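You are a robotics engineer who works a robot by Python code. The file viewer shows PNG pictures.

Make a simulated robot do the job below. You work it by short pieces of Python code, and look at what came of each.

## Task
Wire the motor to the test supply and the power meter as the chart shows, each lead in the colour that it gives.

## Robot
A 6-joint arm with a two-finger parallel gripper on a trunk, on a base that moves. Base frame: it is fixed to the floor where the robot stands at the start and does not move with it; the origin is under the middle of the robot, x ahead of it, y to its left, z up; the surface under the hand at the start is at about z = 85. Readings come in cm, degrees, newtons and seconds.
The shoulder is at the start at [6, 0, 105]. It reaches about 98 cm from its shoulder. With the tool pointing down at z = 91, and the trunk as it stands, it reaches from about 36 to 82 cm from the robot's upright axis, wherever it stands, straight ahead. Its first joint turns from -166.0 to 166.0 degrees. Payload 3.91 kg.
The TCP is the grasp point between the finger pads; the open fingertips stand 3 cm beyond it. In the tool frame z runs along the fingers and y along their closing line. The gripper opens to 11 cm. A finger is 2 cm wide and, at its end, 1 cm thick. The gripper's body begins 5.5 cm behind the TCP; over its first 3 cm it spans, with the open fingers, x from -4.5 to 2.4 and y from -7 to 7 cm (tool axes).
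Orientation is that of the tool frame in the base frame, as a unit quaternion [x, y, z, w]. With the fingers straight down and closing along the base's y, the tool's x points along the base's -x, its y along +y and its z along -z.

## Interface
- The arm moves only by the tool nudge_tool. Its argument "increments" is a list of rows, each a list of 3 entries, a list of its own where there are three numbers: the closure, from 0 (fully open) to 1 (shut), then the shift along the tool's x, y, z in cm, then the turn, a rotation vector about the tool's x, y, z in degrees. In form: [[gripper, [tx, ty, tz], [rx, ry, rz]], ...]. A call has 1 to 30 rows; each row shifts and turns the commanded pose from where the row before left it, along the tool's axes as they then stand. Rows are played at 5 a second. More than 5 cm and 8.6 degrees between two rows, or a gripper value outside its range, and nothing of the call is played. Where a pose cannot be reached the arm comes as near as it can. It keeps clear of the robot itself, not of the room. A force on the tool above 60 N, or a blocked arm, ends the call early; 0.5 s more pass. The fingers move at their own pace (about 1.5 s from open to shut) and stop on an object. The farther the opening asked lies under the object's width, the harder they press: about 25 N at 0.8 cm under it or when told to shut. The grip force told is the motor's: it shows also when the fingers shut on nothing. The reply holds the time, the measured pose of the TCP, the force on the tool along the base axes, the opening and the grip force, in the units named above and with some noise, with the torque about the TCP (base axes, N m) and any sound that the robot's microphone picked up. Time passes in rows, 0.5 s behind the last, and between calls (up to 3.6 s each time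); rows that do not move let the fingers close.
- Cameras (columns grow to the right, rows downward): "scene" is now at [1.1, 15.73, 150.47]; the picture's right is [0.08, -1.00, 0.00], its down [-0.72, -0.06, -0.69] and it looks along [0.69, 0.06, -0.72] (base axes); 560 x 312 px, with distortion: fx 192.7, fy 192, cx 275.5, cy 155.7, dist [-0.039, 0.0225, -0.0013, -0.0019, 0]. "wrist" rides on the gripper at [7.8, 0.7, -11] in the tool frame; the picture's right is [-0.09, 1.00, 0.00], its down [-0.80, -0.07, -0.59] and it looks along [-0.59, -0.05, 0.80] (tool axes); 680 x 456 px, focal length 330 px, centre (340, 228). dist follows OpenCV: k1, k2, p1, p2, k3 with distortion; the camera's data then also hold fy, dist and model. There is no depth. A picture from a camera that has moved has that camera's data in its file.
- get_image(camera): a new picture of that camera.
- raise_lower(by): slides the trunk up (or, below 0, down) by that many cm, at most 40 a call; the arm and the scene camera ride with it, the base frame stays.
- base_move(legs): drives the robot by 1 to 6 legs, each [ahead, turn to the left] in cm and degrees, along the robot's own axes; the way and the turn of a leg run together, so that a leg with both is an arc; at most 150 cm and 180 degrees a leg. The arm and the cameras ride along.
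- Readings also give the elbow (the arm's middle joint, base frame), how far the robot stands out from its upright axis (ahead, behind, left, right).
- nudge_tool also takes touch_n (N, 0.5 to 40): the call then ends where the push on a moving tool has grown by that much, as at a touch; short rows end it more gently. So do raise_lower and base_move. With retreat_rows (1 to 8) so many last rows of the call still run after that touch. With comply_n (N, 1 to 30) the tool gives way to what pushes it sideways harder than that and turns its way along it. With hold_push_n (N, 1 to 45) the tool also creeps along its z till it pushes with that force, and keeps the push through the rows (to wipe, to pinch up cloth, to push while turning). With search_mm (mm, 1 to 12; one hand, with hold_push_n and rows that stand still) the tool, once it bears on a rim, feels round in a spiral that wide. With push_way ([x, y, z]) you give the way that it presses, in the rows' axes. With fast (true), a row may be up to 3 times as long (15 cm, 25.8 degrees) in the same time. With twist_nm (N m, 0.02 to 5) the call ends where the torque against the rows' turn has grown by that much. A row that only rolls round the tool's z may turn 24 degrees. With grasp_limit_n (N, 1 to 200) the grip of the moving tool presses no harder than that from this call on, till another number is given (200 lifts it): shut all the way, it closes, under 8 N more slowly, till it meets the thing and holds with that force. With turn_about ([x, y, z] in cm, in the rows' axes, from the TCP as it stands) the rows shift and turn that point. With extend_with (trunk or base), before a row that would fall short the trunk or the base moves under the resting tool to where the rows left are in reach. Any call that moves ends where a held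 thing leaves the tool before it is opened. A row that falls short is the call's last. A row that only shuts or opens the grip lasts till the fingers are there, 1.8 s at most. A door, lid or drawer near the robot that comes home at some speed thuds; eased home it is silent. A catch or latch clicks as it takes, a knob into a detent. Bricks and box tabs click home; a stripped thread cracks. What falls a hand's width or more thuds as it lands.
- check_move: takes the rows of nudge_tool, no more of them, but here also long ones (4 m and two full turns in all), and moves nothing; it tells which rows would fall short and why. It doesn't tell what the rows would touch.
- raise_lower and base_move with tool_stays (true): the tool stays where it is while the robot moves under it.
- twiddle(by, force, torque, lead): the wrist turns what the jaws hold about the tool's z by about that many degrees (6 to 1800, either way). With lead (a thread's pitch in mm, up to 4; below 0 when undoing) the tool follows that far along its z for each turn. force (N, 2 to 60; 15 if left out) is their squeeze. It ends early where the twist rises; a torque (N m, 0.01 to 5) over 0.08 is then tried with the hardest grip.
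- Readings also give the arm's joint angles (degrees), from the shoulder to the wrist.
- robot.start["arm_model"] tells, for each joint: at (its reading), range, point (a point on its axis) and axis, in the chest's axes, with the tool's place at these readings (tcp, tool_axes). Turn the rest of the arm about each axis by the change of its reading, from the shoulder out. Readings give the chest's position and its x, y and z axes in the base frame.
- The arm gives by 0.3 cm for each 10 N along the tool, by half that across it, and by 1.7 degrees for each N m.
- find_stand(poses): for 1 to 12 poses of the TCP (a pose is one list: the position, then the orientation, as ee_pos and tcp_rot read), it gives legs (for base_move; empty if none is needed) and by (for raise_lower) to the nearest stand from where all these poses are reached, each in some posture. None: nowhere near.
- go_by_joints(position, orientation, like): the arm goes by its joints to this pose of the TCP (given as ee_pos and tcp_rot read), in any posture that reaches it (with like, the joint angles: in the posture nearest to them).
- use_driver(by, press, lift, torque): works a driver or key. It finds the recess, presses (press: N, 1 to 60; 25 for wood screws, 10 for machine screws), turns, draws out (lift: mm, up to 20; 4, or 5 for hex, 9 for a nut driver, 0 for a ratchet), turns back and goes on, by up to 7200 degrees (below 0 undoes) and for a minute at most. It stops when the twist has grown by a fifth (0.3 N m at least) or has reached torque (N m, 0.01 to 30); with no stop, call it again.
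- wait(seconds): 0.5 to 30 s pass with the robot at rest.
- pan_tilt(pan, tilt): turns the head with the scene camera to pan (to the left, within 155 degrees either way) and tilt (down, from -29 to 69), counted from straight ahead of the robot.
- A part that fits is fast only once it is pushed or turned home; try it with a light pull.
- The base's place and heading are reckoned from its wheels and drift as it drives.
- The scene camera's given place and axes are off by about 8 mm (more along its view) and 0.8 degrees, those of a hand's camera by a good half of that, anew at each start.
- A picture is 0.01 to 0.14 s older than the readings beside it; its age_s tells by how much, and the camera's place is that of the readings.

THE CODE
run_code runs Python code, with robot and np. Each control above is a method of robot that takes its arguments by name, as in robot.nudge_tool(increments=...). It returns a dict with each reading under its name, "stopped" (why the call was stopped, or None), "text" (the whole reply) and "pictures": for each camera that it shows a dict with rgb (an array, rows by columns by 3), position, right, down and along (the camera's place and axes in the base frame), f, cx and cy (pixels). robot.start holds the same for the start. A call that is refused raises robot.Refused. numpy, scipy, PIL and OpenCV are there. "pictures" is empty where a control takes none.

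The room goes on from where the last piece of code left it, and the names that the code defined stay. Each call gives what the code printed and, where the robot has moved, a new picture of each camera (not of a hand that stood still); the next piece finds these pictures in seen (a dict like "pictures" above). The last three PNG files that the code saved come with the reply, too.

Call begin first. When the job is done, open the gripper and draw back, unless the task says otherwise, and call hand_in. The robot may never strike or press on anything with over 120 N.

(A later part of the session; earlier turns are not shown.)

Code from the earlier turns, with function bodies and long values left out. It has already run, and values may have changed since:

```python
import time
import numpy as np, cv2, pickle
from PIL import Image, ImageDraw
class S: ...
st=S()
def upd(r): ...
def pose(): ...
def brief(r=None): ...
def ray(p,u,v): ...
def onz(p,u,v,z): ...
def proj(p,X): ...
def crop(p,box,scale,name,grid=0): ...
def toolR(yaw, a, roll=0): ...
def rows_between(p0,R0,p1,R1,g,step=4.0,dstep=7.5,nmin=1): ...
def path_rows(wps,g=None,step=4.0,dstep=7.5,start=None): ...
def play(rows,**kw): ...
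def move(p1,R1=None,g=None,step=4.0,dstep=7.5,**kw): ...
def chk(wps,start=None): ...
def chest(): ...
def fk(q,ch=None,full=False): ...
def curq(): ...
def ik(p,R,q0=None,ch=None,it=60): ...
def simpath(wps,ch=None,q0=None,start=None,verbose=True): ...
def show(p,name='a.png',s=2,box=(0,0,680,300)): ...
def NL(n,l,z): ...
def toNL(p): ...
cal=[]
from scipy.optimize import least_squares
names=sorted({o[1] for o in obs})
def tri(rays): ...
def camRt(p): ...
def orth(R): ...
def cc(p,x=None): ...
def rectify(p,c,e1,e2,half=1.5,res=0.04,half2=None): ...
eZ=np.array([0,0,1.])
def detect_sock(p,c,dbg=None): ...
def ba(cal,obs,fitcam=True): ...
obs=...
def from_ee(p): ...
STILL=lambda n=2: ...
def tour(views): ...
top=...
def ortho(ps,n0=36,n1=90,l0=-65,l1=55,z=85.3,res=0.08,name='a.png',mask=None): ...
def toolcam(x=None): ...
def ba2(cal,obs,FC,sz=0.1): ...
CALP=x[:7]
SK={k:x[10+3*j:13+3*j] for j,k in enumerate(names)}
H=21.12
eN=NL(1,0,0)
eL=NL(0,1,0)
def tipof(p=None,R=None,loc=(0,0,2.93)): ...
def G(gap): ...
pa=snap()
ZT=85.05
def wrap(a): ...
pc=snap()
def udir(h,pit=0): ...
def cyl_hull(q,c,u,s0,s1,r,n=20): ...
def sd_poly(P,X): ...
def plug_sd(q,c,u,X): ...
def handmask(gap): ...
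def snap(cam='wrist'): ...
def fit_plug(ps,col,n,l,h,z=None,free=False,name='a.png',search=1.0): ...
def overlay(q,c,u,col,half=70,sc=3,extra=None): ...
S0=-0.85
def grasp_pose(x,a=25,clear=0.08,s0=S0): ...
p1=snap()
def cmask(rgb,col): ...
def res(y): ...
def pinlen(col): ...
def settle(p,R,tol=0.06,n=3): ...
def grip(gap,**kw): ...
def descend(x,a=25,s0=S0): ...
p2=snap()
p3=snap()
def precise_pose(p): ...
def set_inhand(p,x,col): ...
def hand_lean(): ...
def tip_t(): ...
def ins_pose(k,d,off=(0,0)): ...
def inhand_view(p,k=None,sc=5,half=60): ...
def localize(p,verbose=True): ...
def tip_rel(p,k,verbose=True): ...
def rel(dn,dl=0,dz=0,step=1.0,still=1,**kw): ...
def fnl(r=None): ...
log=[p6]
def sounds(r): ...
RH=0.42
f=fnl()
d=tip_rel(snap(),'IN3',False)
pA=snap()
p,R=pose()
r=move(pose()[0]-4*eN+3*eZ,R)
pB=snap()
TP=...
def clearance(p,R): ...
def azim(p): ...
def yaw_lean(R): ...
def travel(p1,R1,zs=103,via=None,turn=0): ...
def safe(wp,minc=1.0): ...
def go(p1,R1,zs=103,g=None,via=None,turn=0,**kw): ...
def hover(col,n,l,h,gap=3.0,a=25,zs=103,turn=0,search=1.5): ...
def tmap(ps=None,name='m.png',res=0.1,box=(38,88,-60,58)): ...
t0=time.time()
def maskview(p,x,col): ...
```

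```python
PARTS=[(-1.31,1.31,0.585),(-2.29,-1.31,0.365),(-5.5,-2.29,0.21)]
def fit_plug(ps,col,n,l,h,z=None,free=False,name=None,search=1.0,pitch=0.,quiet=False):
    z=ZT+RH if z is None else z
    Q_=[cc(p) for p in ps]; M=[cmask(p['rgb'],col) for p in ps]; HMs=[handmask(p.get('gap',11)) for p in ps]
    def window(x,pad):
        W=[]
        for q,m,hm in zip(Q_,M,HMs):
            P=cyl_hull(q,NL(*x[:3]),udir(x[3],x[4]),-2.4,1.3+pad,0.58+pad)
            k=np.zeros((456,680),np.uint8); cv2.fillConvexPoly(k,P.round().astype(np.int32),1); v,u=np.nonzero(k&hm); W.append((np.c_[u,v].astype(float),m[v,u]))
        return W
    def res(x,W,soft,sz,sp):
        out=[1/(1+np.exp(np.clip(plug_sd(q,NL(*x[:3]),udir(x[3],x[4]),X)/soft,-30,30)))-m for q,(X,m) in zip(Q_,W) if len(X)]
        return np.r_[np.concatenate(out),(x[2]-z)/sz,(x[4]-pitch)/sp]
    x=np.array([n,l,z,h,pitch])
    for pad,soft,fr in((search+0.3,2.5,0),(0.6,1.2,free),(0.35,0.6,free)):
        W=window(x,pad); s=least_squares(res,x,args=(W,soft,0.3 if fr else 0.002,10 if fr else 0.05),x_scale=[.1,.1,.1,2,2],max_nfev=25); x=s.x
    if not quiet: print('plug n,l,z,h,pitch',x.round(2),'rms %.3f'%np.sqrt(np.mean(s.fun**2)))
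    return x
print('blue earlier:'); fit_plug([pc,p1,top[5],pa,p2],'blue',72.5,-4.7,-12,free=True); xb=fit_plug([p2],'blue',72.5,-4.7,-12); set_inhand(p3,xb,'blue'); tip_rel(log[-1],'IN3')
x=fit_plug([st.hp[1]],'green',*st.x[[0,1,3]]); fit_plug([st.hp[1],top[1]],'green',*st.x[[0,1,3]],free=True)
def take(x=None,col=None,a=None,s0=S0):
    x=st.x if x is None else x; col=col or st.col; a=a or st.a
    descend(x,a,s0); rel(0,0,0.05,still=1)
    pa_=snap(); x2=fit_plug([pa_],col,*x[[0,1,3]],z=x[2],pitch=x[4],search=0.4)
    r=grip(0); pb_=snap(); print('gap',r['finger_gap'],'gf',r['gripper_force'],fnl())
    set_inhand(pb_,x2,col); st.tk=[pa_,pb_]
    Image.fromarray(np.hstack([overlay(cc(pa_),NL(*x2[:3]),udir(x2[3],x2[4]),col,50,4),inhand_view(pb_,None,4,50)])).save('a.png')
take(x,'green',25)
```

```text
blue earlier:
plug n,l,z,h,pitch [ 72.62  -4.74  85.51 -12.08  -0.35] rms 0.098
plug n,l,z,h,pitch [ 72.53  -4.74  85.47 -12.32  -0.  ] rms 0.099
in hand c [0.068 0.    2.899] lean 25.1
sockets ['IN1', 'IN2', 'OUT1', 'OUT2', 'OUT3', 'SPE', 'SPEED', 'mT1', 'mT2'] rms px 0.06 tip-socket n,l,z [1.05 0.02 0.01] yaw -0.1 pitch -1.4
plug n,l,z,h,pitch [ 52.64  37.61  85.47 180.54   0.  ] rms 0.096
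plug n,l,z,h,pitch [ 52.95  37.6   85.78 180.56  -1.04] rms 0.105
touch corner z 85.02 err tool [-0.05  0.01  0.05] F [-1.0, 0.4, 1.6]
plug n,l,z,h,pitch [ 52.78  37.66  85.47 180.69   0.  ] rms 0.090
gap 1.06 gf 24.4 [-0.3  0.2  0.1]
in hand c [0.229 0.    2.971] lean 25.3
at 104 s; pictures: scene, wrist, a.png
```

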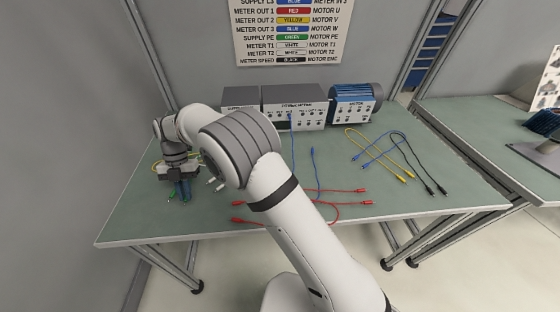

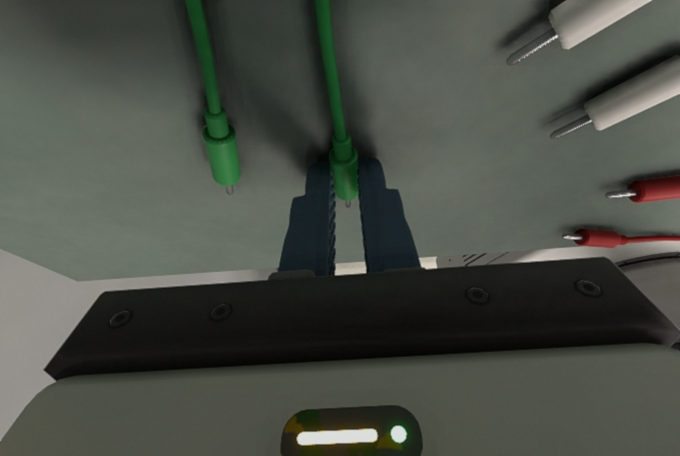

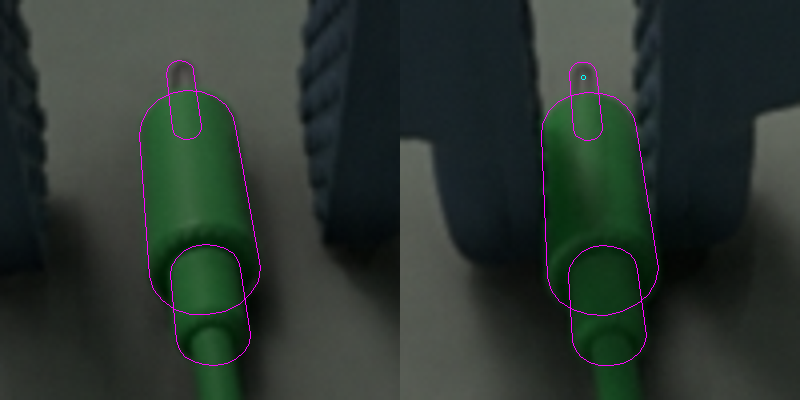

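```python
def fix_height(hgt=0.39):
    a=np.radians(hand_lean()); dn=np.array([np.sin(a),0,np.cos(a)]); o=toolcam()['position']
    want=np.array([0.93,0,2.93])@dn-hgt; d=st.c-o; d[1]=0
    st.c=st.c+d*(want-st.c@dn)/(d@dn); print('c ->',st.c)
def carry(k,zs=102,via=None,turn=0,guard=5.0):
    pi,Ri=ins_pose(k,5.0); wp=travel(pi,Ri,zs,via,turn); safe(wp)
    r=play(path_rows(wp,step=2.0,dstep=7),touch_n=guard); print('carry F',fnl(),'gap',r['finger_gap'],sounds(r))
    if r['stopped']: return False
    pi,Ri=ins_pose(k,1.5); play(path_rows([(pi,Ri)],step=1.2)+STILL(2)); p=snap(); st.d=tip_rel(p,k); print('F',fnl())
    Image.fromarray(inhand_view(p,k,4,55)).save('a.png'); return True
set_inhand(st.tk[1],np.array([52.78,37.66,85.47,180.69,0]),'green'); fix_height()
carry('SPE')
```

```text
in hand c [0.231 0.    2.971] lean 25.3
c -> [0.329 0.    2.783]
carry F [-1.  -0.9 -0.6] gap 1.07 {}
sockets [] rms px -1.00 tip-socket n,l,z [-1.54 -0.05  0.03] yaw -0.2 pitch 0.1
F [-0.3  0.1 -0.2]
at 129 s; pictures: scene, wrist, a.png
```

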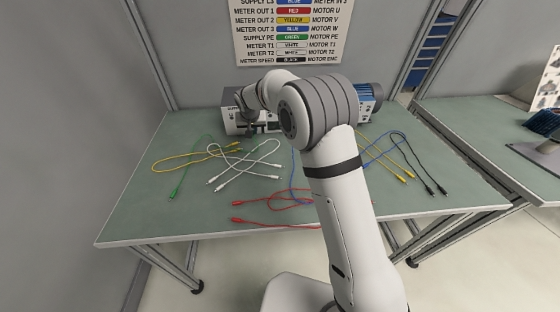

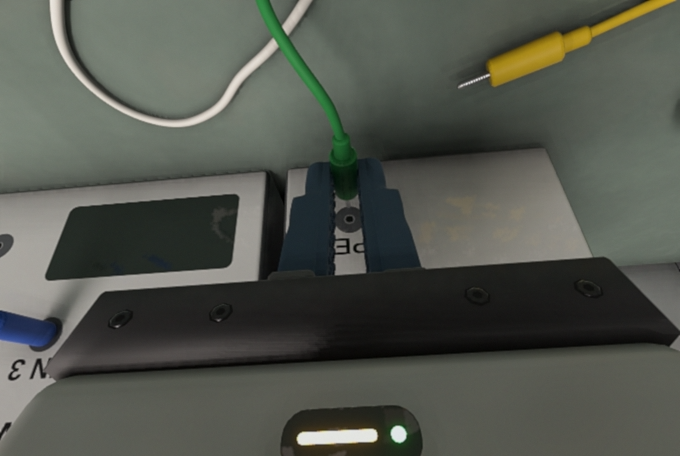

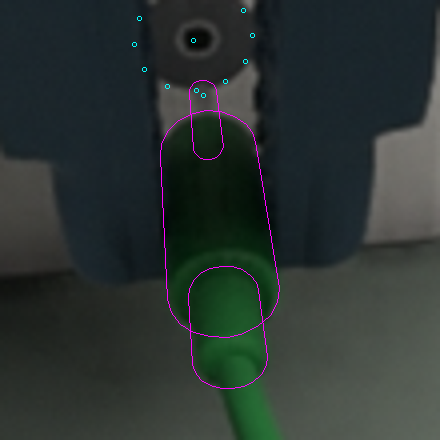

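```python
def mk_templ(keys):
    T=[]
    for i,k,u,v in obs:
        if k in keys:
            q=cc(cal[i]); 
            if np.linalg.norm(q['position']-SK[k])>26: continue
            o,d=ray(q,u,v); X=o+d*((SK[k]-o)@eN)/(d@eN); T.append(rectify(q,X,-eL,-eZ,0.44,0.02)[0].astype(np.float32).mean(2))
    return np.mean(T,0)
TB=mk_templ([k for k in names if k not in('ENC','SPEED')]); TJ=mk_templ(['ENC','SPEED'])
def detect_hole(q,k):
    im,A,B=rectify(q,SK[k],-eL,-eZ,0.8,0.02); T=TJ if k in('ENC','SPEED') else TB
    m=cv2.matchTemplate(im.astype(np.float32).mean(2),T,cv2.TM_CCOEFF_NORMED); j,i=np.unravel_index(m.argmax(),m.shape)
    c=(m.shape[0]-1)/2; return proj(q,SK[k]-(i-c)*0.02*eL-(j-c)*0.02*eZ)[0],m.max()
def localize(p,verbose=True,target=None):
    q=cc(p); hm=handmask(p['gap']); ob=[]
    for k in names:
        if k in st.used: continue
        uv=proj(q,SK[k])[0]
        if k==target:
            d=detect_hole(q,k)
            if d[1]>0.7: ob.append((k,d[0]))
            continue
        if (SK[k]-q['position'])@q['along']<3 or not(12<uv[0]<668 and 12<uv[1]<270) or not hm[int(uv[1]),int(uv[0])]: continue
        d=detect_sock(q,SK[k])
        if d and d[2]<0.03 and abs(d[1]-0.834)<0.04: ob.append((k,d[0]))
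    def res(y):
        return np.r_[np.concatenate([proj(cc(p,CALP+np.r_[y,0]),SK[k])[0]-uv for k,uv in ob]+[np.zeros(0)])/0.15,y[:3]/0.08,y[3:]/np.radians(0.1)]
    s=least_squares(res,np.zeros(6),loss='soft_l1',f_scale=3)
    q2=cc(p,CALP+np.r_[s.x,0]); R2,t2=camRt(q2); Rc,tc_=camRt(toolcam()); Rt=R2@Rc.T; e=t2-Rt@tc_
    if verbose: print(len(ob),'marks','T' if target in [k for k,_ in ob] else '-','rms %.2f'%(np.sqrt(np.mean(s.fun[:-6]**2))*0.15 if ob else -1),end=' ')
    return e,Rt,q2
def tip_rel(p,k,verbose=True,target=True):
    e,R,q=localize(p,verbose,k if target else None); d=toNL(e+R@tip_t()-SK[k]); u=toNL(R@st.u)
    if verbose: print('tip-socket',d.round(2),'yaw %.1f pitch %.1f'%(np.degrees(u[1]),np.degrees(u[2])))
    return d
def align(k,n=-1.1):
    for i in range(4):
        d=tip_rel(snap(),k)
        if abs(d[1])<0.05 and abs(d[2])<0.05 and abs(d[0]-n)<0.5: break
        gn=1.0 if max(abs(d[1:]))>0.25 else 0.7
        rel(n-d[0] if i==0 else 0,-d[1]*gn,-d[2]*gn,step=0.4,still=2)
    return d
def home_n(): return pinlen(st.col)-0.25
def rel_q(dn,step,touch):
    R=pose()[1]; n=max(1,int(np.ceil(abs(dn)/step-1e-6)))
    return upd(robot.nudge_tool(increments=[[st.g,[float(a) for a in R.T@(dn*eN/n)],[0,0,0]]]*n,touch_n=touch))
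def push(k,d):
    heard=[]
    r=rel_q(0.3-d[0],0.1,7.0); heard.append(r.get('heard')); d=tip_rel(snap(),k,False,False); print('stage1',d.round(2),fnl(),'stopped' if r['stopped'] else '',r.get('heard'))
    if d[0]<0.0:
        print('MISSED the hole?'); Image.fromarray(inhand_view(snap(),k,4,55)).save('a.png'); return False
    f0=-fnl()[0]; r=rel_q(1.9,0.1,max(5,16-f0)); heard.append(r.get('heard'))
    r=upd(robot.wait(seconds=0.5)); heard.append(r.get('heard')); d=tip_rel(snap(),k,False,False); print('stage2',d.round(2),fnl(),heard)
    st.heard=heard
    if not any(h and 'snap' in h for h in heard):
        Image.fromarray(inhand_view(snap(),k,4,55)).save('a.png'); print('no snap heard'); return False
    return True
def release(k,pull=True):
    f=fnl(); d0=tip_rel(snap(),k,False,False)
    if f[0]>-13: rel((15+f[0])/27,step=0.15,still=2); f=fnl(); d0=tip_rel(snap(),k,False,False); print(' firm',d0.round(2),f)
    rel((f[0]+1)/27,f[1]/60,f[2]/50,step=0.3,still=3); f=fnl()
    if pull:
        for i in range(3):
            if f[0]>1.5: break
            rel(-min(0.15,(2.5-f[0])/30),still=3); f=fnl()
        d=tip_rel(snap(),k,False,False); print(' pull',d.round(2),f)
        rel((f[0]+4)/30,still=2); print(' rest',fnl())
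    grip(2.3); p,R=pose(); play(path_rows([(p-R[:,2]*4+eZ*1,R),(p-R[:,2]*4+eZ*5-3*eN,R)],step=1.5)+STILL(1)); st.used.add(k); p=snap()
    q=localize(p,False)[2]; Image.fromarray(overlay(q,SK[k]-1.42*eN,eN,st.col,50,4)).save('a.png')
def insert(k):
    d=align(k)
    if push(k,d): release(k); return True
    return False
insert('SPE')
```

```text
1 marks T rms 0.01 tip-socket [-1.55  0.01  0.02] yaw -0.1 pitch 0.1
stage1 [-0.16 -0.    0.15] [-0.7  0.3  1.3] stopped None
MISSED the hole?
at 132 s; pictures: scene, wrist, a.png
```

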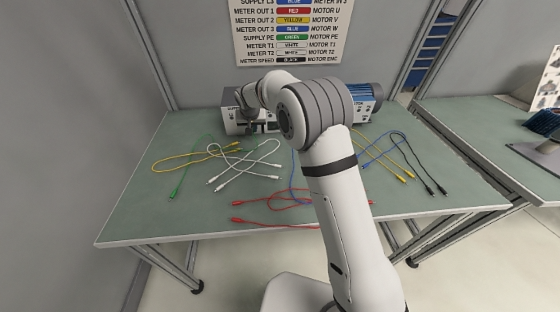

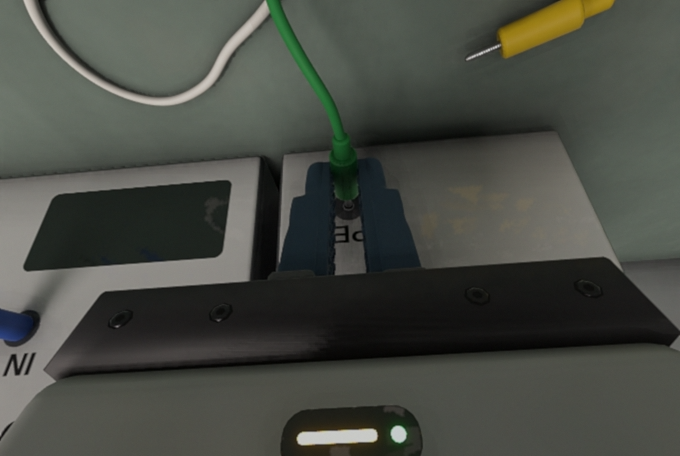

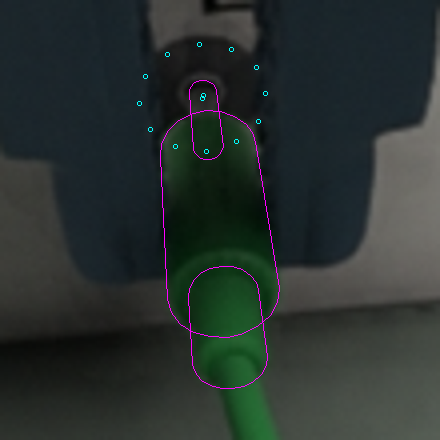

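```python
print(st.r['text'])
def push_steps(k,nmax=14,fmax=16,dn=0.2):
    heard=[]
    for i in range(nmax):
        r=rel(dn,still=2); d=tip_rel(snap(),k,False,False); f=fnl(); heard.append(r.get('heard')); print('  ',d.round(2),f,r.get('heard') or '')
        if f[0]<-fmax: break
        if d[0]<0.05 and f[0]<-8: print('MISSED'); break
    Image.fromarray(inhand_view(snap(),k,4,55)).save('a.png')
    return any(h and 'snap' in h for h in heard)
ok=push_steps('SPE'); print(ok)
```

```text
t: 132.3
ee_pos: [70.93, 43.25, 91.8]
tcp_rot: [-0.177, 0.959, 0.04, 0.216]
contact_force: [-0.8, 0.0, 1.3]
moment: [-0.02, 0.01, -0.01]
finger_gap: 1.06
gripper_force: 24.8
joint angles: [-39.9, 38.5, 0.0, 79.0, -12.9, 39.0, 27.4]
elbow: [36.13, 17.9, 124.47]
joints allow a turn about the tool's z of: [140.0, -200.0]
trunk travel left (down, up): [-37.6, 23.4]
robot x, y, heading: [8.61, 0.29, 0.1]
stands out: [64.6, 26.0, 48.4, 26.3]
chest position: [8.74, 0.0, 95.05]
chest axes: [[1.0, 0.0005, 0.0], [-0.0005, 1.0, 0.0], [0.0, 0.0, 1.0]]
head pan, tilt: [15.1, 45.1]
stopped in row 16: the force on the tool changed by as much as was asked; the commanded pose now lies on the row's line, as far along as the tool got
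   [-0.12  0.01  0.09] [-5.   0.5  2.3] 
   [0.17 0.01 0.01] [-3.5  0.2  2.4] 
   [0.38 0.03 0.16] [-3.   0.2  2.6] 
   [0.42 0.03 0.16] [-4.4  0.5  3.2] 
   [ 0.53 -0.03  0.13] [-6.6  1.2  3. ] 
   [0.63 0.02 0.05] [-10.4   1.1   2.8] 
   [ 0.99 -0.1   0.09] [-7.7  1.2  2.3] snap
   [ 1.07 -0.08  0.13] [-10.2   0.7   2.4] 
   [1.04 0.01 0.07] [-14.8   1.1   2.3] 
   [ 1.07 -0.12  0.03] [-20.6   1.4   1.9] 
True
at 140 s; pictures: scene, wrist, a.png
```

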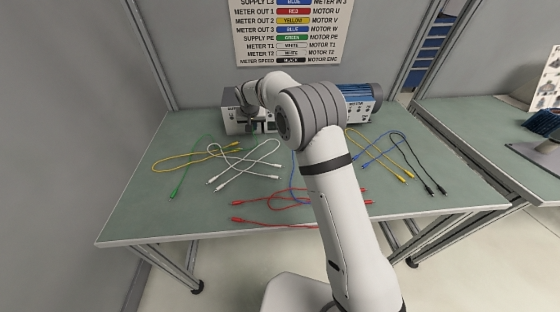

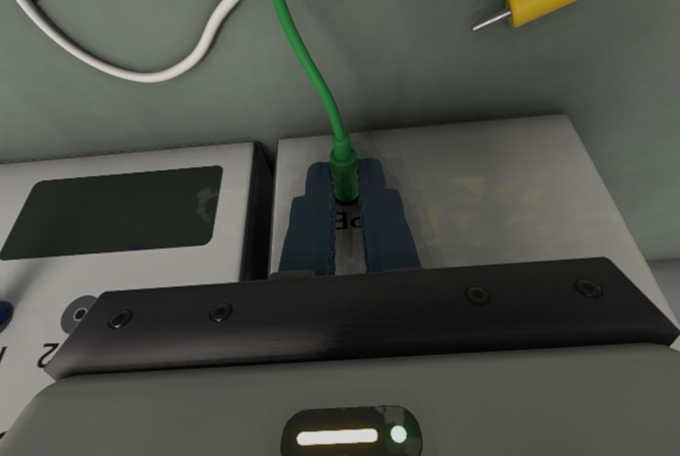

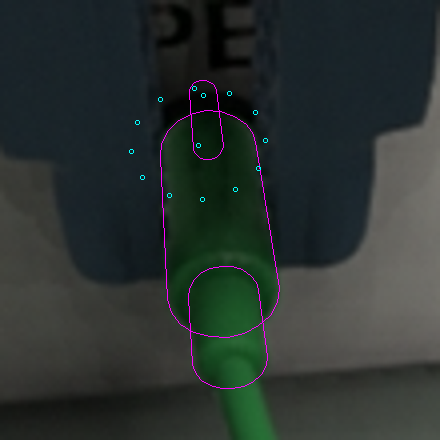

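```python
release('SPE'); Image.open('a.png').save('b.png')
def align(k,n=-1.1,zb=0.05):
    for i in range(4):
        d=tip_rel(snap(),k)-[0,0,zb]
        if abs(d[1])<0.05 and abs(d[2])<0.05 and abs(d[0]-n)<0.5: break
        gn=1.0 if max(abs(d[1:]))>0.25 else 0.7
        rel(n-d[0] if i==0 else 0,-d[1]*gn,-d[2]*gn,step=0.4,still=2)
    return d
def insert(k):
    d=align(k); rel(-0.4-d[0],step=0.2,still=1)
    ok=push_steps(k,16,15)
    if ok: release(k)
    else: print('NOT seated')
    return ok
def hover(col,n,l,h,gap=3.0,a=25,zs=104,turn=0,search=1.5,via=None):
    pg,Rg=grasp_pose([n,l,0,h],a); print('clear at grasp %.1f'%clearance(pg,Rg))
    go(pg+[0,0,11]-4*udir(h),Rg,zs,G(gap),turn=turn,via=via); p0=snap()
    x=fit_plug([p0],col,n,l,h,search=search)
    pg,Rg=grasp_pose(x,a); play(path_rows(safe([(pg+[0,0,4.5]+1.0*udir(x[3]),Rg)]))+STILL()); p1=snap()
    x=fit_plug([p1],col,*x[[0,1,3]],search=0.5); st.xf=fit_plug([p0,p1],col,*x[[0,1,3]],free=True)
    Image.fromarray(np.hstack([overlay(cc(p),NL(*x[:3]),udir(x[3]),col,55,3) for p in (p0,p1)])).save('a.png')
    st.x=x; st.col=col; st.a=a; st.hp=[p0,p1]; return x
def take(x=None,col=None,a=None,s0=S0,flat=True):
    x=st.x if x is None else x; col=col or st.col; a=a or st.a
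    descend(x,a,s0); rel(0,0,0.05,still=1)
    pa_=snap(); x2=fit_plug([pa_],col,*x[[0,1,3]],z=x[2],pitch=x[4],search=0.4)
    r=grip(0); pb_=snap(); print('gap',r['finger_gap'],'gf',r['gripper_force'],fnl())
    set_inhand(pa_,x2,col); st.tk=[pa_,pb_]
    if flat: fix_height()
    Image.fromarray(np.hstack([overlay(cc(pa_),NL(*x2[:3]),udir(x2[3],x2[4]),col,45,3),inhand_view(pb_,None,3,45)])).save('t.png')
    return 0.98<r['finger_gap']<1.2
hover('blue',71.3,-9.3,-13)
```

```text
pull [ 1.08 -0.04  0.21] [2.  0.2 2.4]
 rest [-0.5  0.   2.5]
clear at grasp 7.1
plug n,l,z,h,pitch [ 71.61  -9.33  85.47 -14.44   0.  ] rms 0.065
plug n,l,z,h,pitch [ 71.64  -9.19  85.47 -14.41   0.  ] rms 0.068
plug n,l,z,h,pitch [ 71.86  -9.28  85.19 -14.54   5.08] rms 0.144
at 150 s; pictures: scene, wrist, b.png, a.png
```

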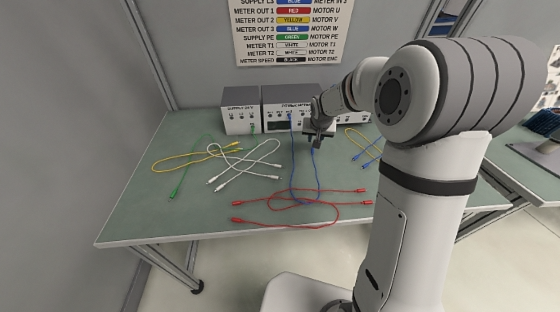

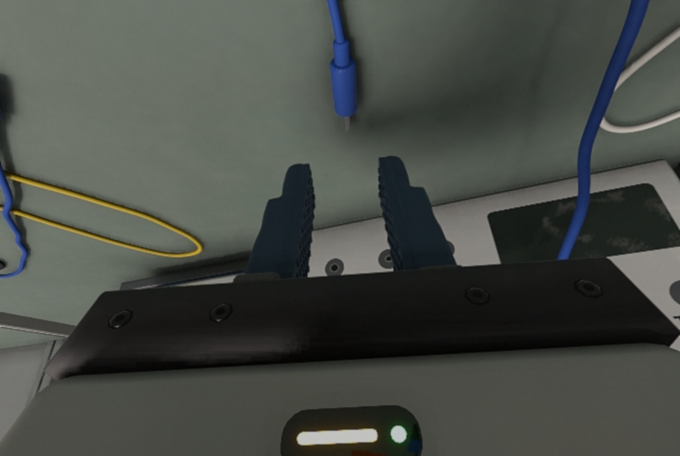

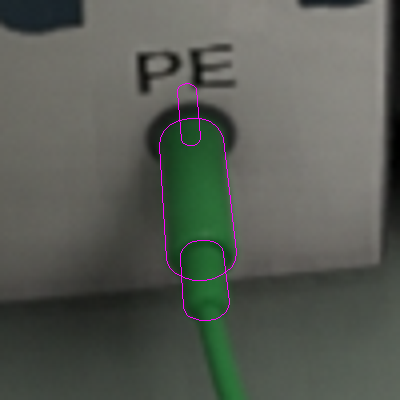

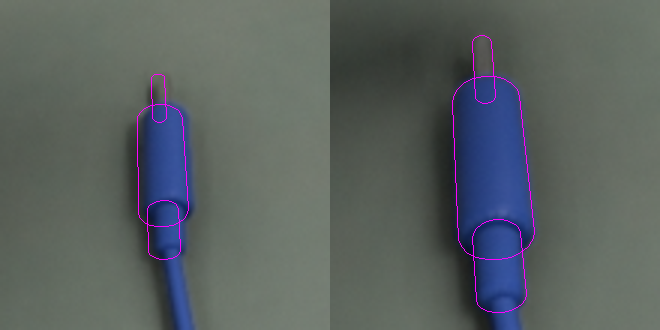

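```python
if take(): carry('L3')
```

```text
touch corner z 85.05 err tool [ 0.17  0.06 -0.08] F [-0.1, 0.6, 0.9]
plug n,l,z,h,pitch [ 71.5   -9.21  85.47 -13.94   0.  ] rms 0.125
gap 1.05 gf 24.9 [-0.  -0.1  0.1]
in hand c [0.022 0.    3.012] lean 25.3
c -> [0.082 0.    2.899]
carry F [ 0.4 -0.4 -0.2] gap 1.05 {}
6 marks T rms 0.06 tip-socket [-1.37 -0.02  0.  ] yaw 0.0 pitch 0.1
F [ 0.1  0.1 -0.2]
at 174 s; pictures: scene, wrist, t.png, a.png
```

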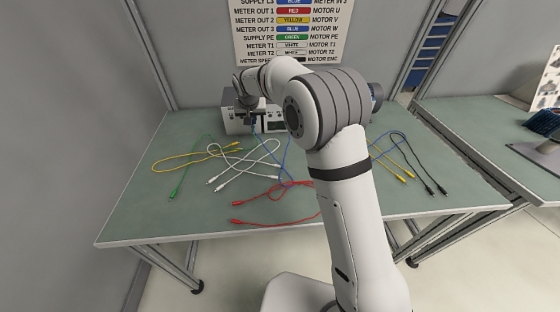

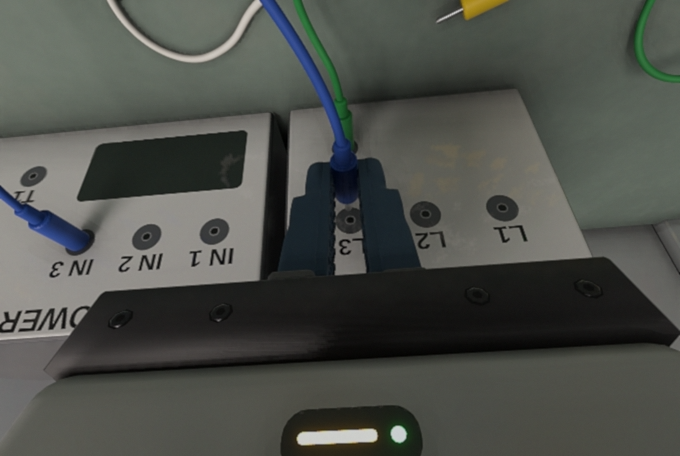

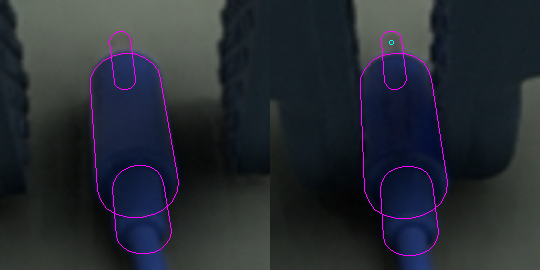

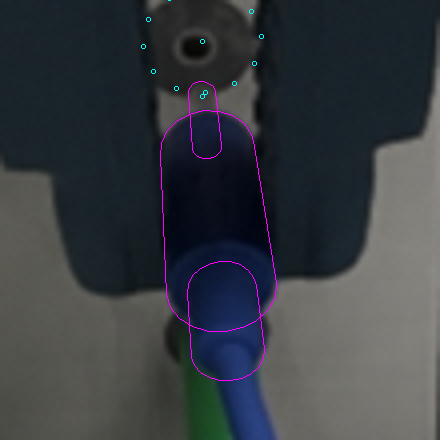

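```python
def survey(which=(0,1,2,3,4,5),name='m.png',box=(38,88,-60,58),res=0.1):
    V=[(NL(66,34,114),toolR(H,-12)),(NL(66,10,114),toolR(H,-12)),(NL(66,-14,114),toolR(H,-12)),(NL(64,-38,114),toolR(H,-12)),(NL(50,-18,114),toolR(H,-18)),(NL(50,16,114),toolR(H,-18))]
    out=[]
    for i in which:
        go(*V[i],zs=108,g=0.0); out.append(snap())
    st.sv=out; tmap(out,name,res,box)
if insert('L3'): survey((0,1,2,4,5))
```

```text
6 marks T rms 0.05 tip-socket [-1.35 -0.02  0.07] yaw 0.0 pitch 0.0
   [-0.36 -0.13  0.14] [-0.3 -0.1 -0.3] 
   [-0.21 -0.03  0.03] [-0.3 -0.1 -0.3] 
   [-0.06  0.01  0.08] [-1.5  0.8 -0.1] 
   [0.12 0.01 0.09] [-4.   1.3 -0.2] 
   [ 0.35 -0.    0.08] [-2.8  3.4 -0.5] 
   [0.44 0.   0.09] [-5.   2.9 -1. ] 
   [0.52 0.   0.09] [-7.1  3.  -0.6] 
   [ 0.59 -0.    0.09] [-8.8  2.7 -0.4] 
   [0.82 0.   0.08] [-9.1  1.4 -1. ] 
   [1.02 0.   0.08] [-8.1  3.1 -0.6] snap
   [1.06 0.   0.08] [-12.7   1.1  -0.5] 
   [ 1.06 -0.    0.08] [-19.6  -1.   -1. ] 
 pull [ 1.05 -0.    0.09] [ 1.6  2.5 -2.2]
 rest [-1.2  3.1 -1.8]
ok False err 0.0808 margin [108.  63.   9. 154.  -8. 134.] min|j5| 54 end [-56.  55.  11.   8. 123.  38.]
Traceback (most recent call last):
  File "code35", line 8, in <module>
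    if insert('L3'): survey((0,1,2,4,5))
                     ~~~~~~^^^^^^^^^^^^^
  File "code35", line 6, in survey
    go(*V[i],zs=108,g=0.0); out.append(snap())
    ~~^^^^^^^^^^^^^^^^^^^^
  File "code27", line 32, in go
    return play(path_rows(safe(travel(p1,R1,zs,via,turn)),g=g,step=kw.pop('step',4.0))+[[st.g if g is None else g,[0,0,0],[0,0,0]]]*2,**kw)
                          ~~~~^^^^^^^^^^^^^^^^^^^^^^^^^^^
  File "code27", line 29, in safe
    assert ok and c>=minc
           ^^^^^^^^^^^^^^
AssertionError
at 192 s; pictures: scene, wrist, a.png
```

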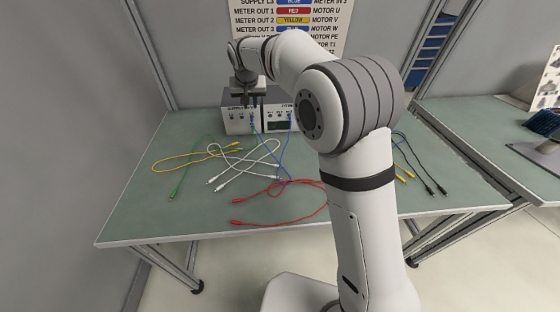

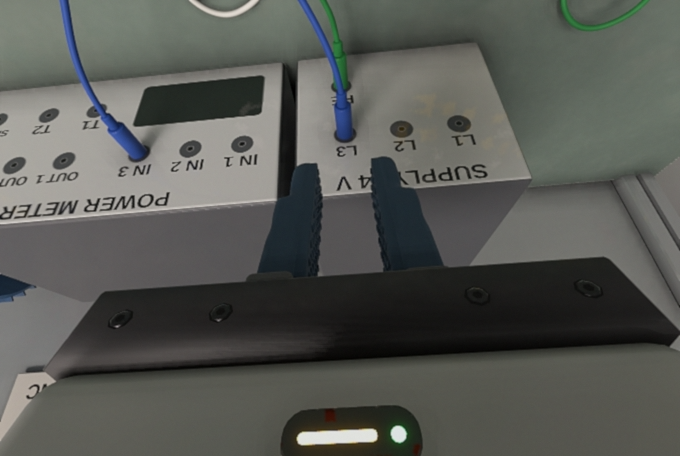

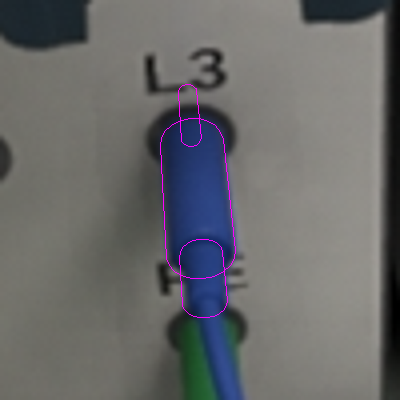

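```python
SV=[(NL(62,30,112),toolR(H+10,-4)),(NL(66,10,112),toolR(H,-4)),(NL(66,-14,112),toolR(H,-4)),(NL(62,-38,112),toolR(H-10,-4)),(NL(48,-20,112),toolR(H,-8)),(NL(48,16,112),toolR(H,-8))]
def survey(which=(0,1,2,3,4,5),name='m.png',box=(38,88,-60,58),res=0.1):
    out=[]
    for i in which:
        go(*SV[i],zs=108,g=0.0); out.append(snap())
    st.sv=out; tmap(out,name,res,box)
survey((0,1,2,3,4,5))
```

```text
at 204 s; pictures: scene, wrist, m.png
```

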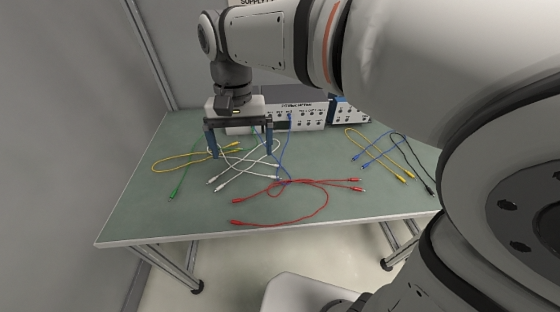

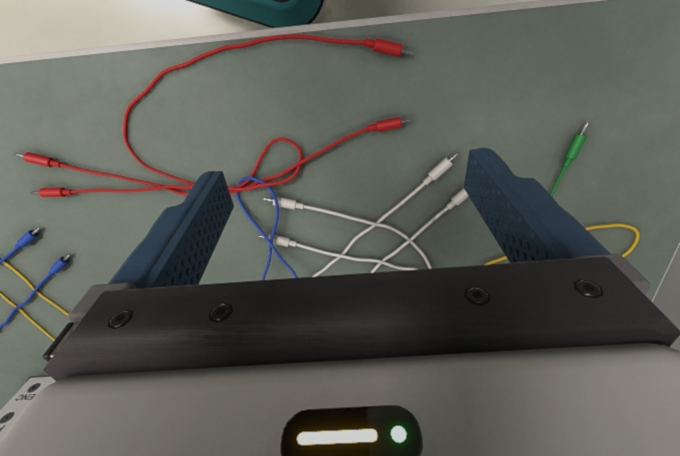

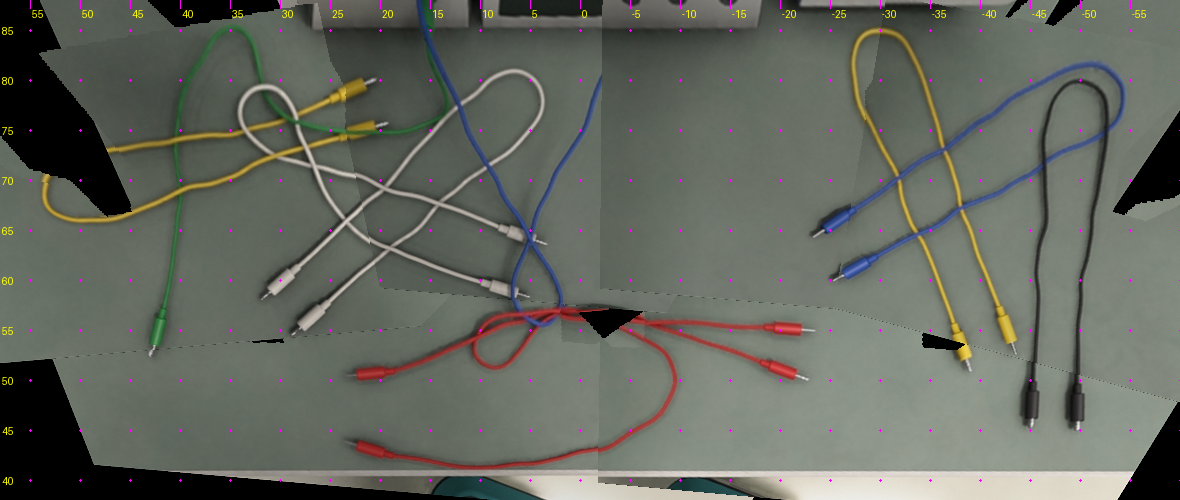

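```python
hover('black',47.4,-45.2,178)
Image.fromarray(np.hstack([maskview(p,st.x,'black') for p in st.hp])).save('a.png')
```

```text
clear at grasp 7.1
plug n,l,z,h,pitch [ 47.17 -45.1   85.47 178.31   0.  ] rms 0.171
plug n,l,z,h,pitch [ 47.27 -45.15  85.47 177.87   0.  ] rms 0.189
plug n,l,z,h,pitch [ 47.6  -45.16  85.84 177.85   7.19] rms 0.174
at 212 s; pictures: scene, wrist, a.png
```

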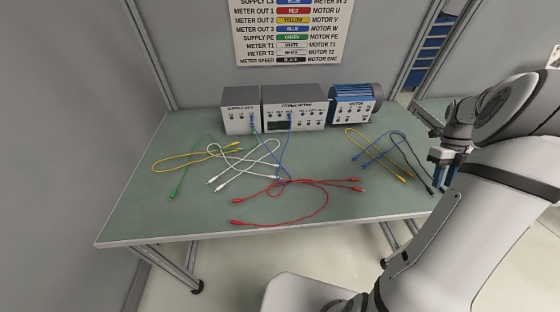

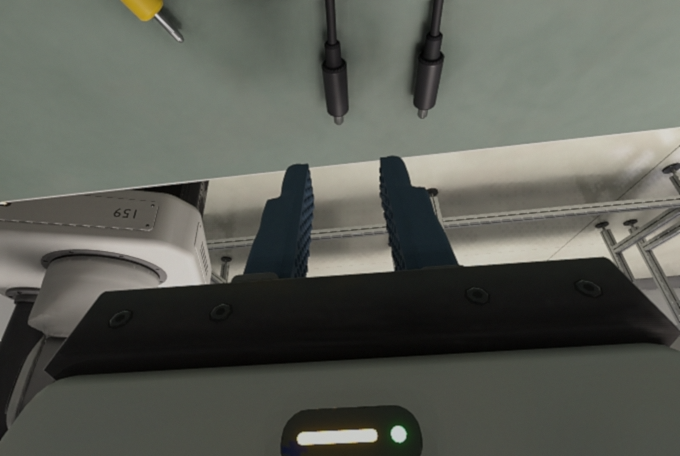

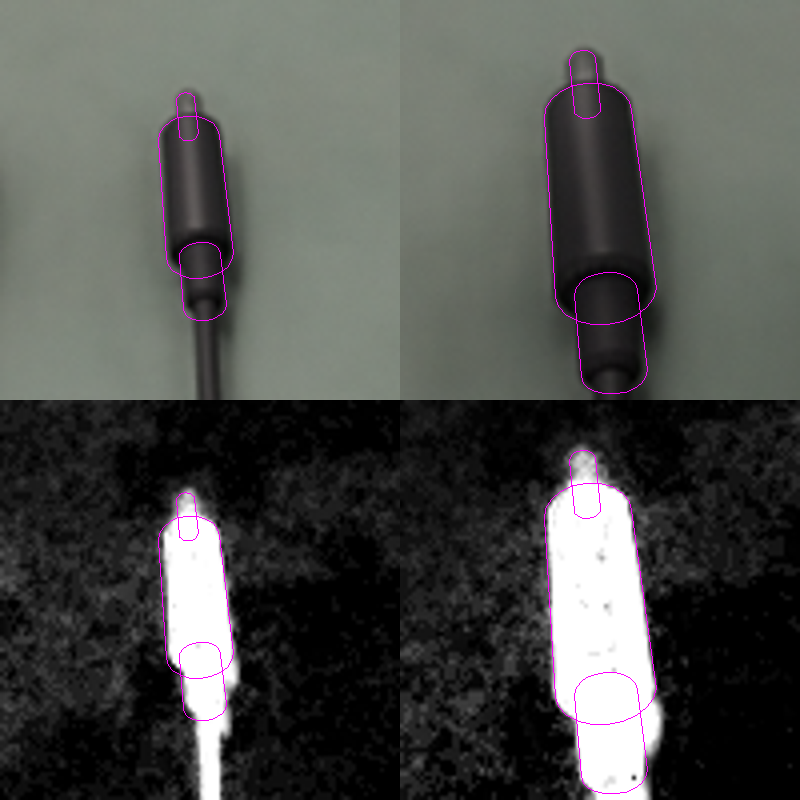

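```python
print(take()); Image.fromarray(np.hstack([inhand_view(p,None,6,40) for p in st.tk])).save('t.png')
```

```text
touch corner z 85.17 err tool [-0.1   0.   -0.09] F [0.3, 0.8, 0.9]
plug n,l,z,h,pitch [ 47.49 -45.16  85.47 177.25   0.01] rms 0.216
gap 1.05 gf 25.4 [-0.2  0.1  0.1]
in hand c [0.239 0.    2.896] lean 25.1
c -> [0.29 0.   2.8 ]
True
at 218 s; pictures: scene, wrist, t.png
```

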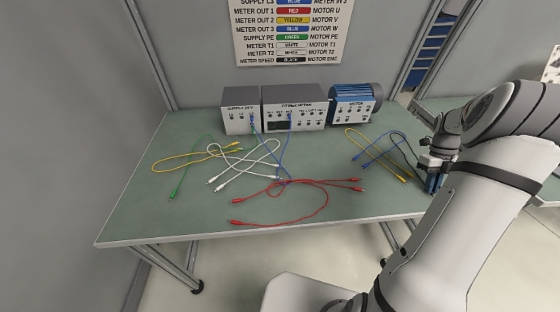

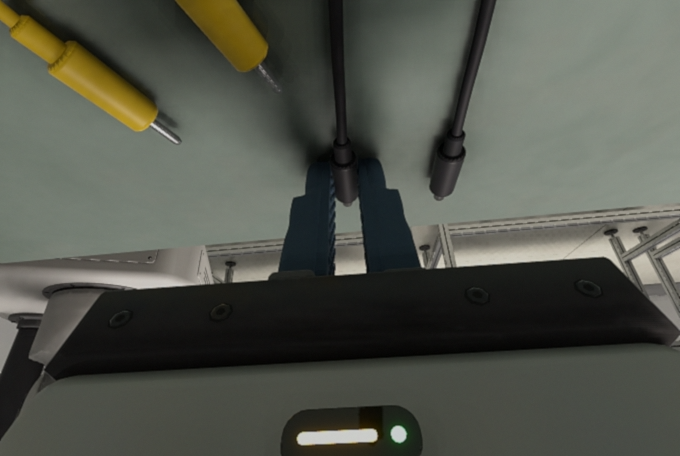

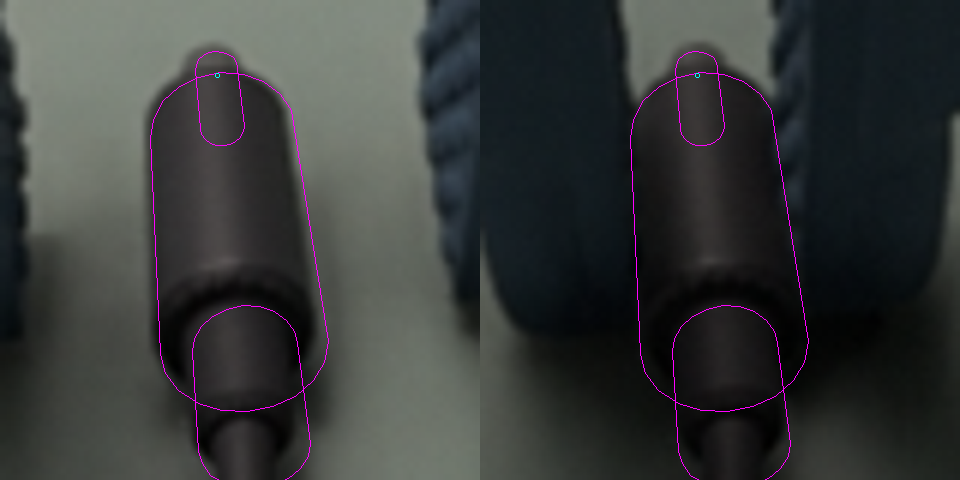

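```python
st.c=st.c+0.08*st.u
carry('SPEED',zs=103)
```

```text
carry F [-0.  -0.3  0.2] gap 1.06 {}
5 marks T rms 0.06 tip-socket [-1.26 -0.16 -0.14] yaw -0.0 pitch -0.0
F [ 0.4 -0.4 -0.1]
at 248 s; pictures: scene, wrist, a.png
```

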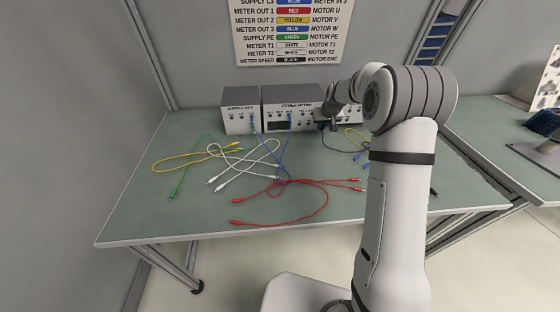

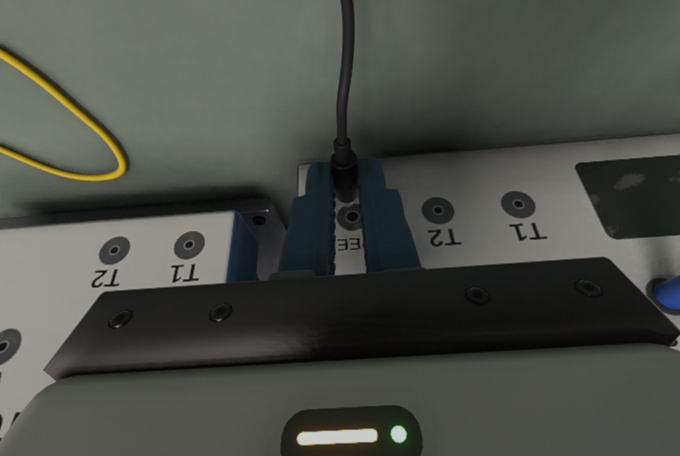

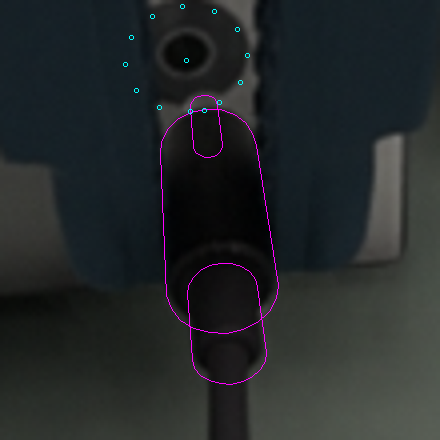

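```python
if insert('SPEED'): survey((2,3),box=(38,88,-60,0),res=0.08)
```

```text
5 marks T rms 0.06 tip-socket [-1.26 -0.16 -0.14] yaw -0.0 pitch -0.0
5 marks T rms 0.08 tip-socket [-1.24 -0.07 -0.01] yaw 0.0 pitch -0.1
5 marks T rms 0.03 tip-socket [-1.23 -0.07  0.01] yaw 0.0 pitch -0.0
5 marks T rms 0.09 tip-socket [-1.32 -0.06 -0.03] yaw 0.0 pitch -0.1
   [-0.3   0.04  0.1 ] [-0.7 -1.1  0.1] 
   [-0.17  0.04  0.1 ] [-2.2 -1.9 -0.7] 
   [-0.1   0.04  0.1 ] [-3.3 -2.4  0.1] 
   [0.06 0.03 0.1 ] [-6.3 -1.4  1.3] 
   [0.19 0.03 0.1 ] [-10.3  -0.9   0.9] 
   [0.38 0.03 0.1 ] [-8.  -1.2  1.2] 
   [0.5  0.03 0.1 ] [-7.8 -1.1  1. ] snap
   [0.6  0.03 0.09] [-11.8  -1.5   0.8] 
   [0.61 0.03 0.09] [-18.1  -2.8   0.8] 
 pull [0.6  0.02 0.1 ] [ 2.  -0.7 -1.7]
 rest [-2.7  0.3 -1.2]
at 268 s; pictures: scene, wrist, a.png, m.png
```

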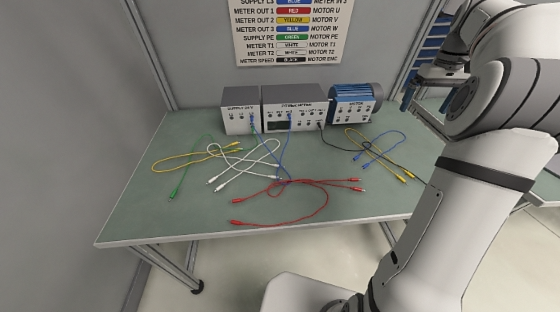

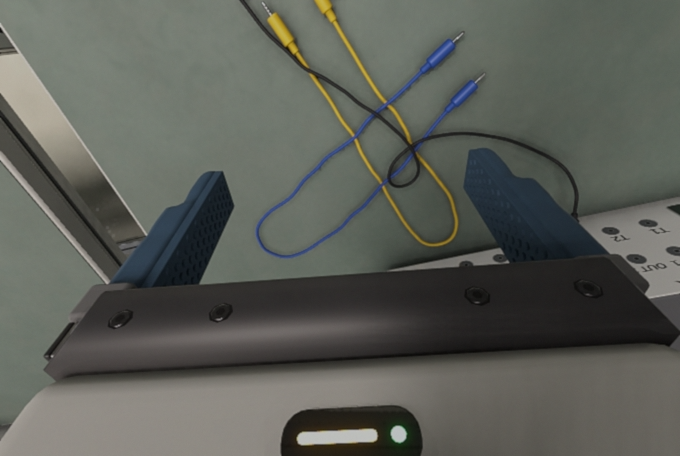

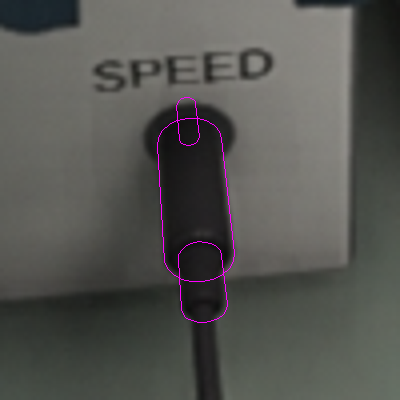

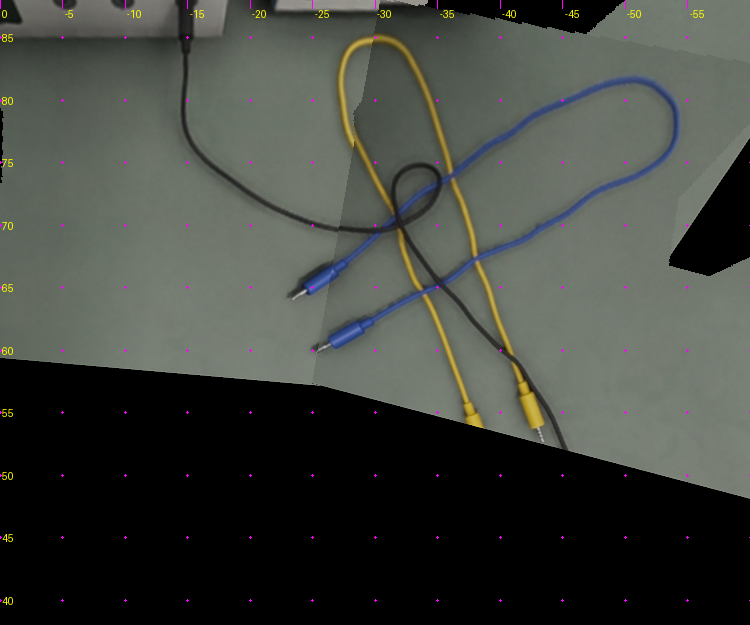

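```python
def look(n,l,z=106,half=12,res=0.04,name='m.png',yaw=None,a=-4):
    p=NL(n,l,z); yaw=H+0.4*wrap(azim(p)-H) if yaw is None else yaw
    go(p,toolR(yaw,a),zs=106,g=0.0); s=snap(); st.lk=s
    ortho([s],n-half,n+half,l-half,l+half,z=ZT+RH,res=res,name=name); return s
s=look(48,-45,half=9)
```

```text
at 270 s; pictures: scene, wrist, m.png
```

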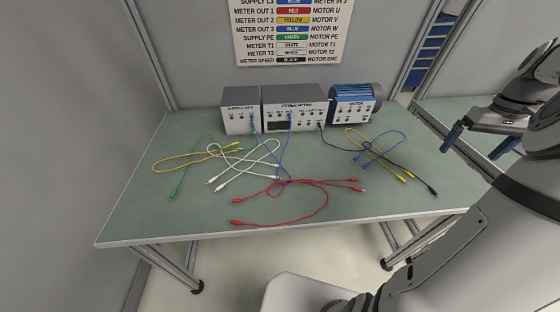

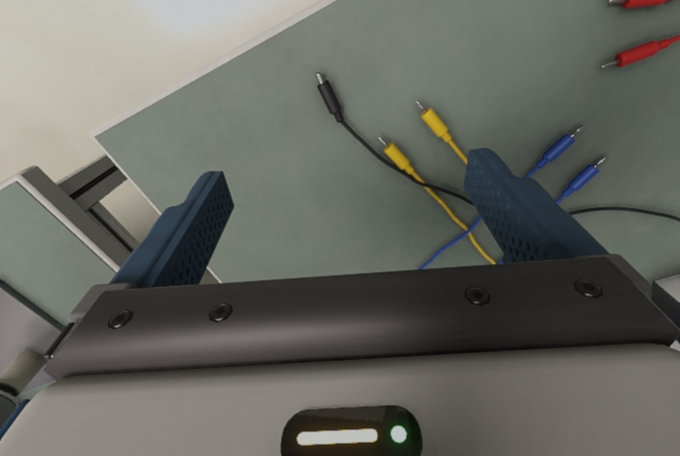

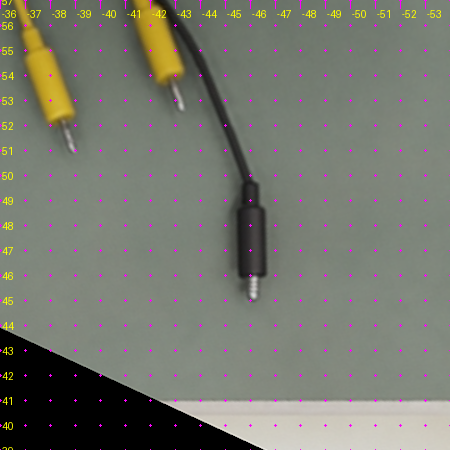

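```python
hover('black',47.4,-46.05,181)
if take():
    st.c=st.c+0.08*st.u
    carry('ENC',zs=103,via=[NL(62,-50,103)])
```

```text
clear at grasp 7.1
plug n,l,z,h,pitch [ 47.02 -46.1   85.47 183.62   0.  ] rms 0.181
plug n,l,z,h,pitch [ 46.93 -46.1   85.47 182.65   0.  ] rms 0.202
plug n,l,z,h,pitch [ 47.31 -46.09  85.91 183.46   0.82] rms 0.193
touch corner z 85.08 err tool [ 0.01  0.16 -0.04] F [-0.7, 0.0, 0.2]
plug n,l,z,h,pitch [ 47.02 -46.21  85.47 182.89   0.01] rms 0.287
gap 1.04 gf 25.3 [-0.1  0.2 -0.2]
in hand c [0.16  0.    3.084] lean 24.8
c -> [0.317 0.    2.783]
carry F [-0.3 -1.   1.6] gap 1.04 {}
3 marks T rms 0.03 tip-socket [-1.58  0.09  0.03] yaw 0.2 pitch 0.3
F [ 0.3  0.  -0.2]
at 309 s; pictures: scene, wrist, t.png, a.png
```

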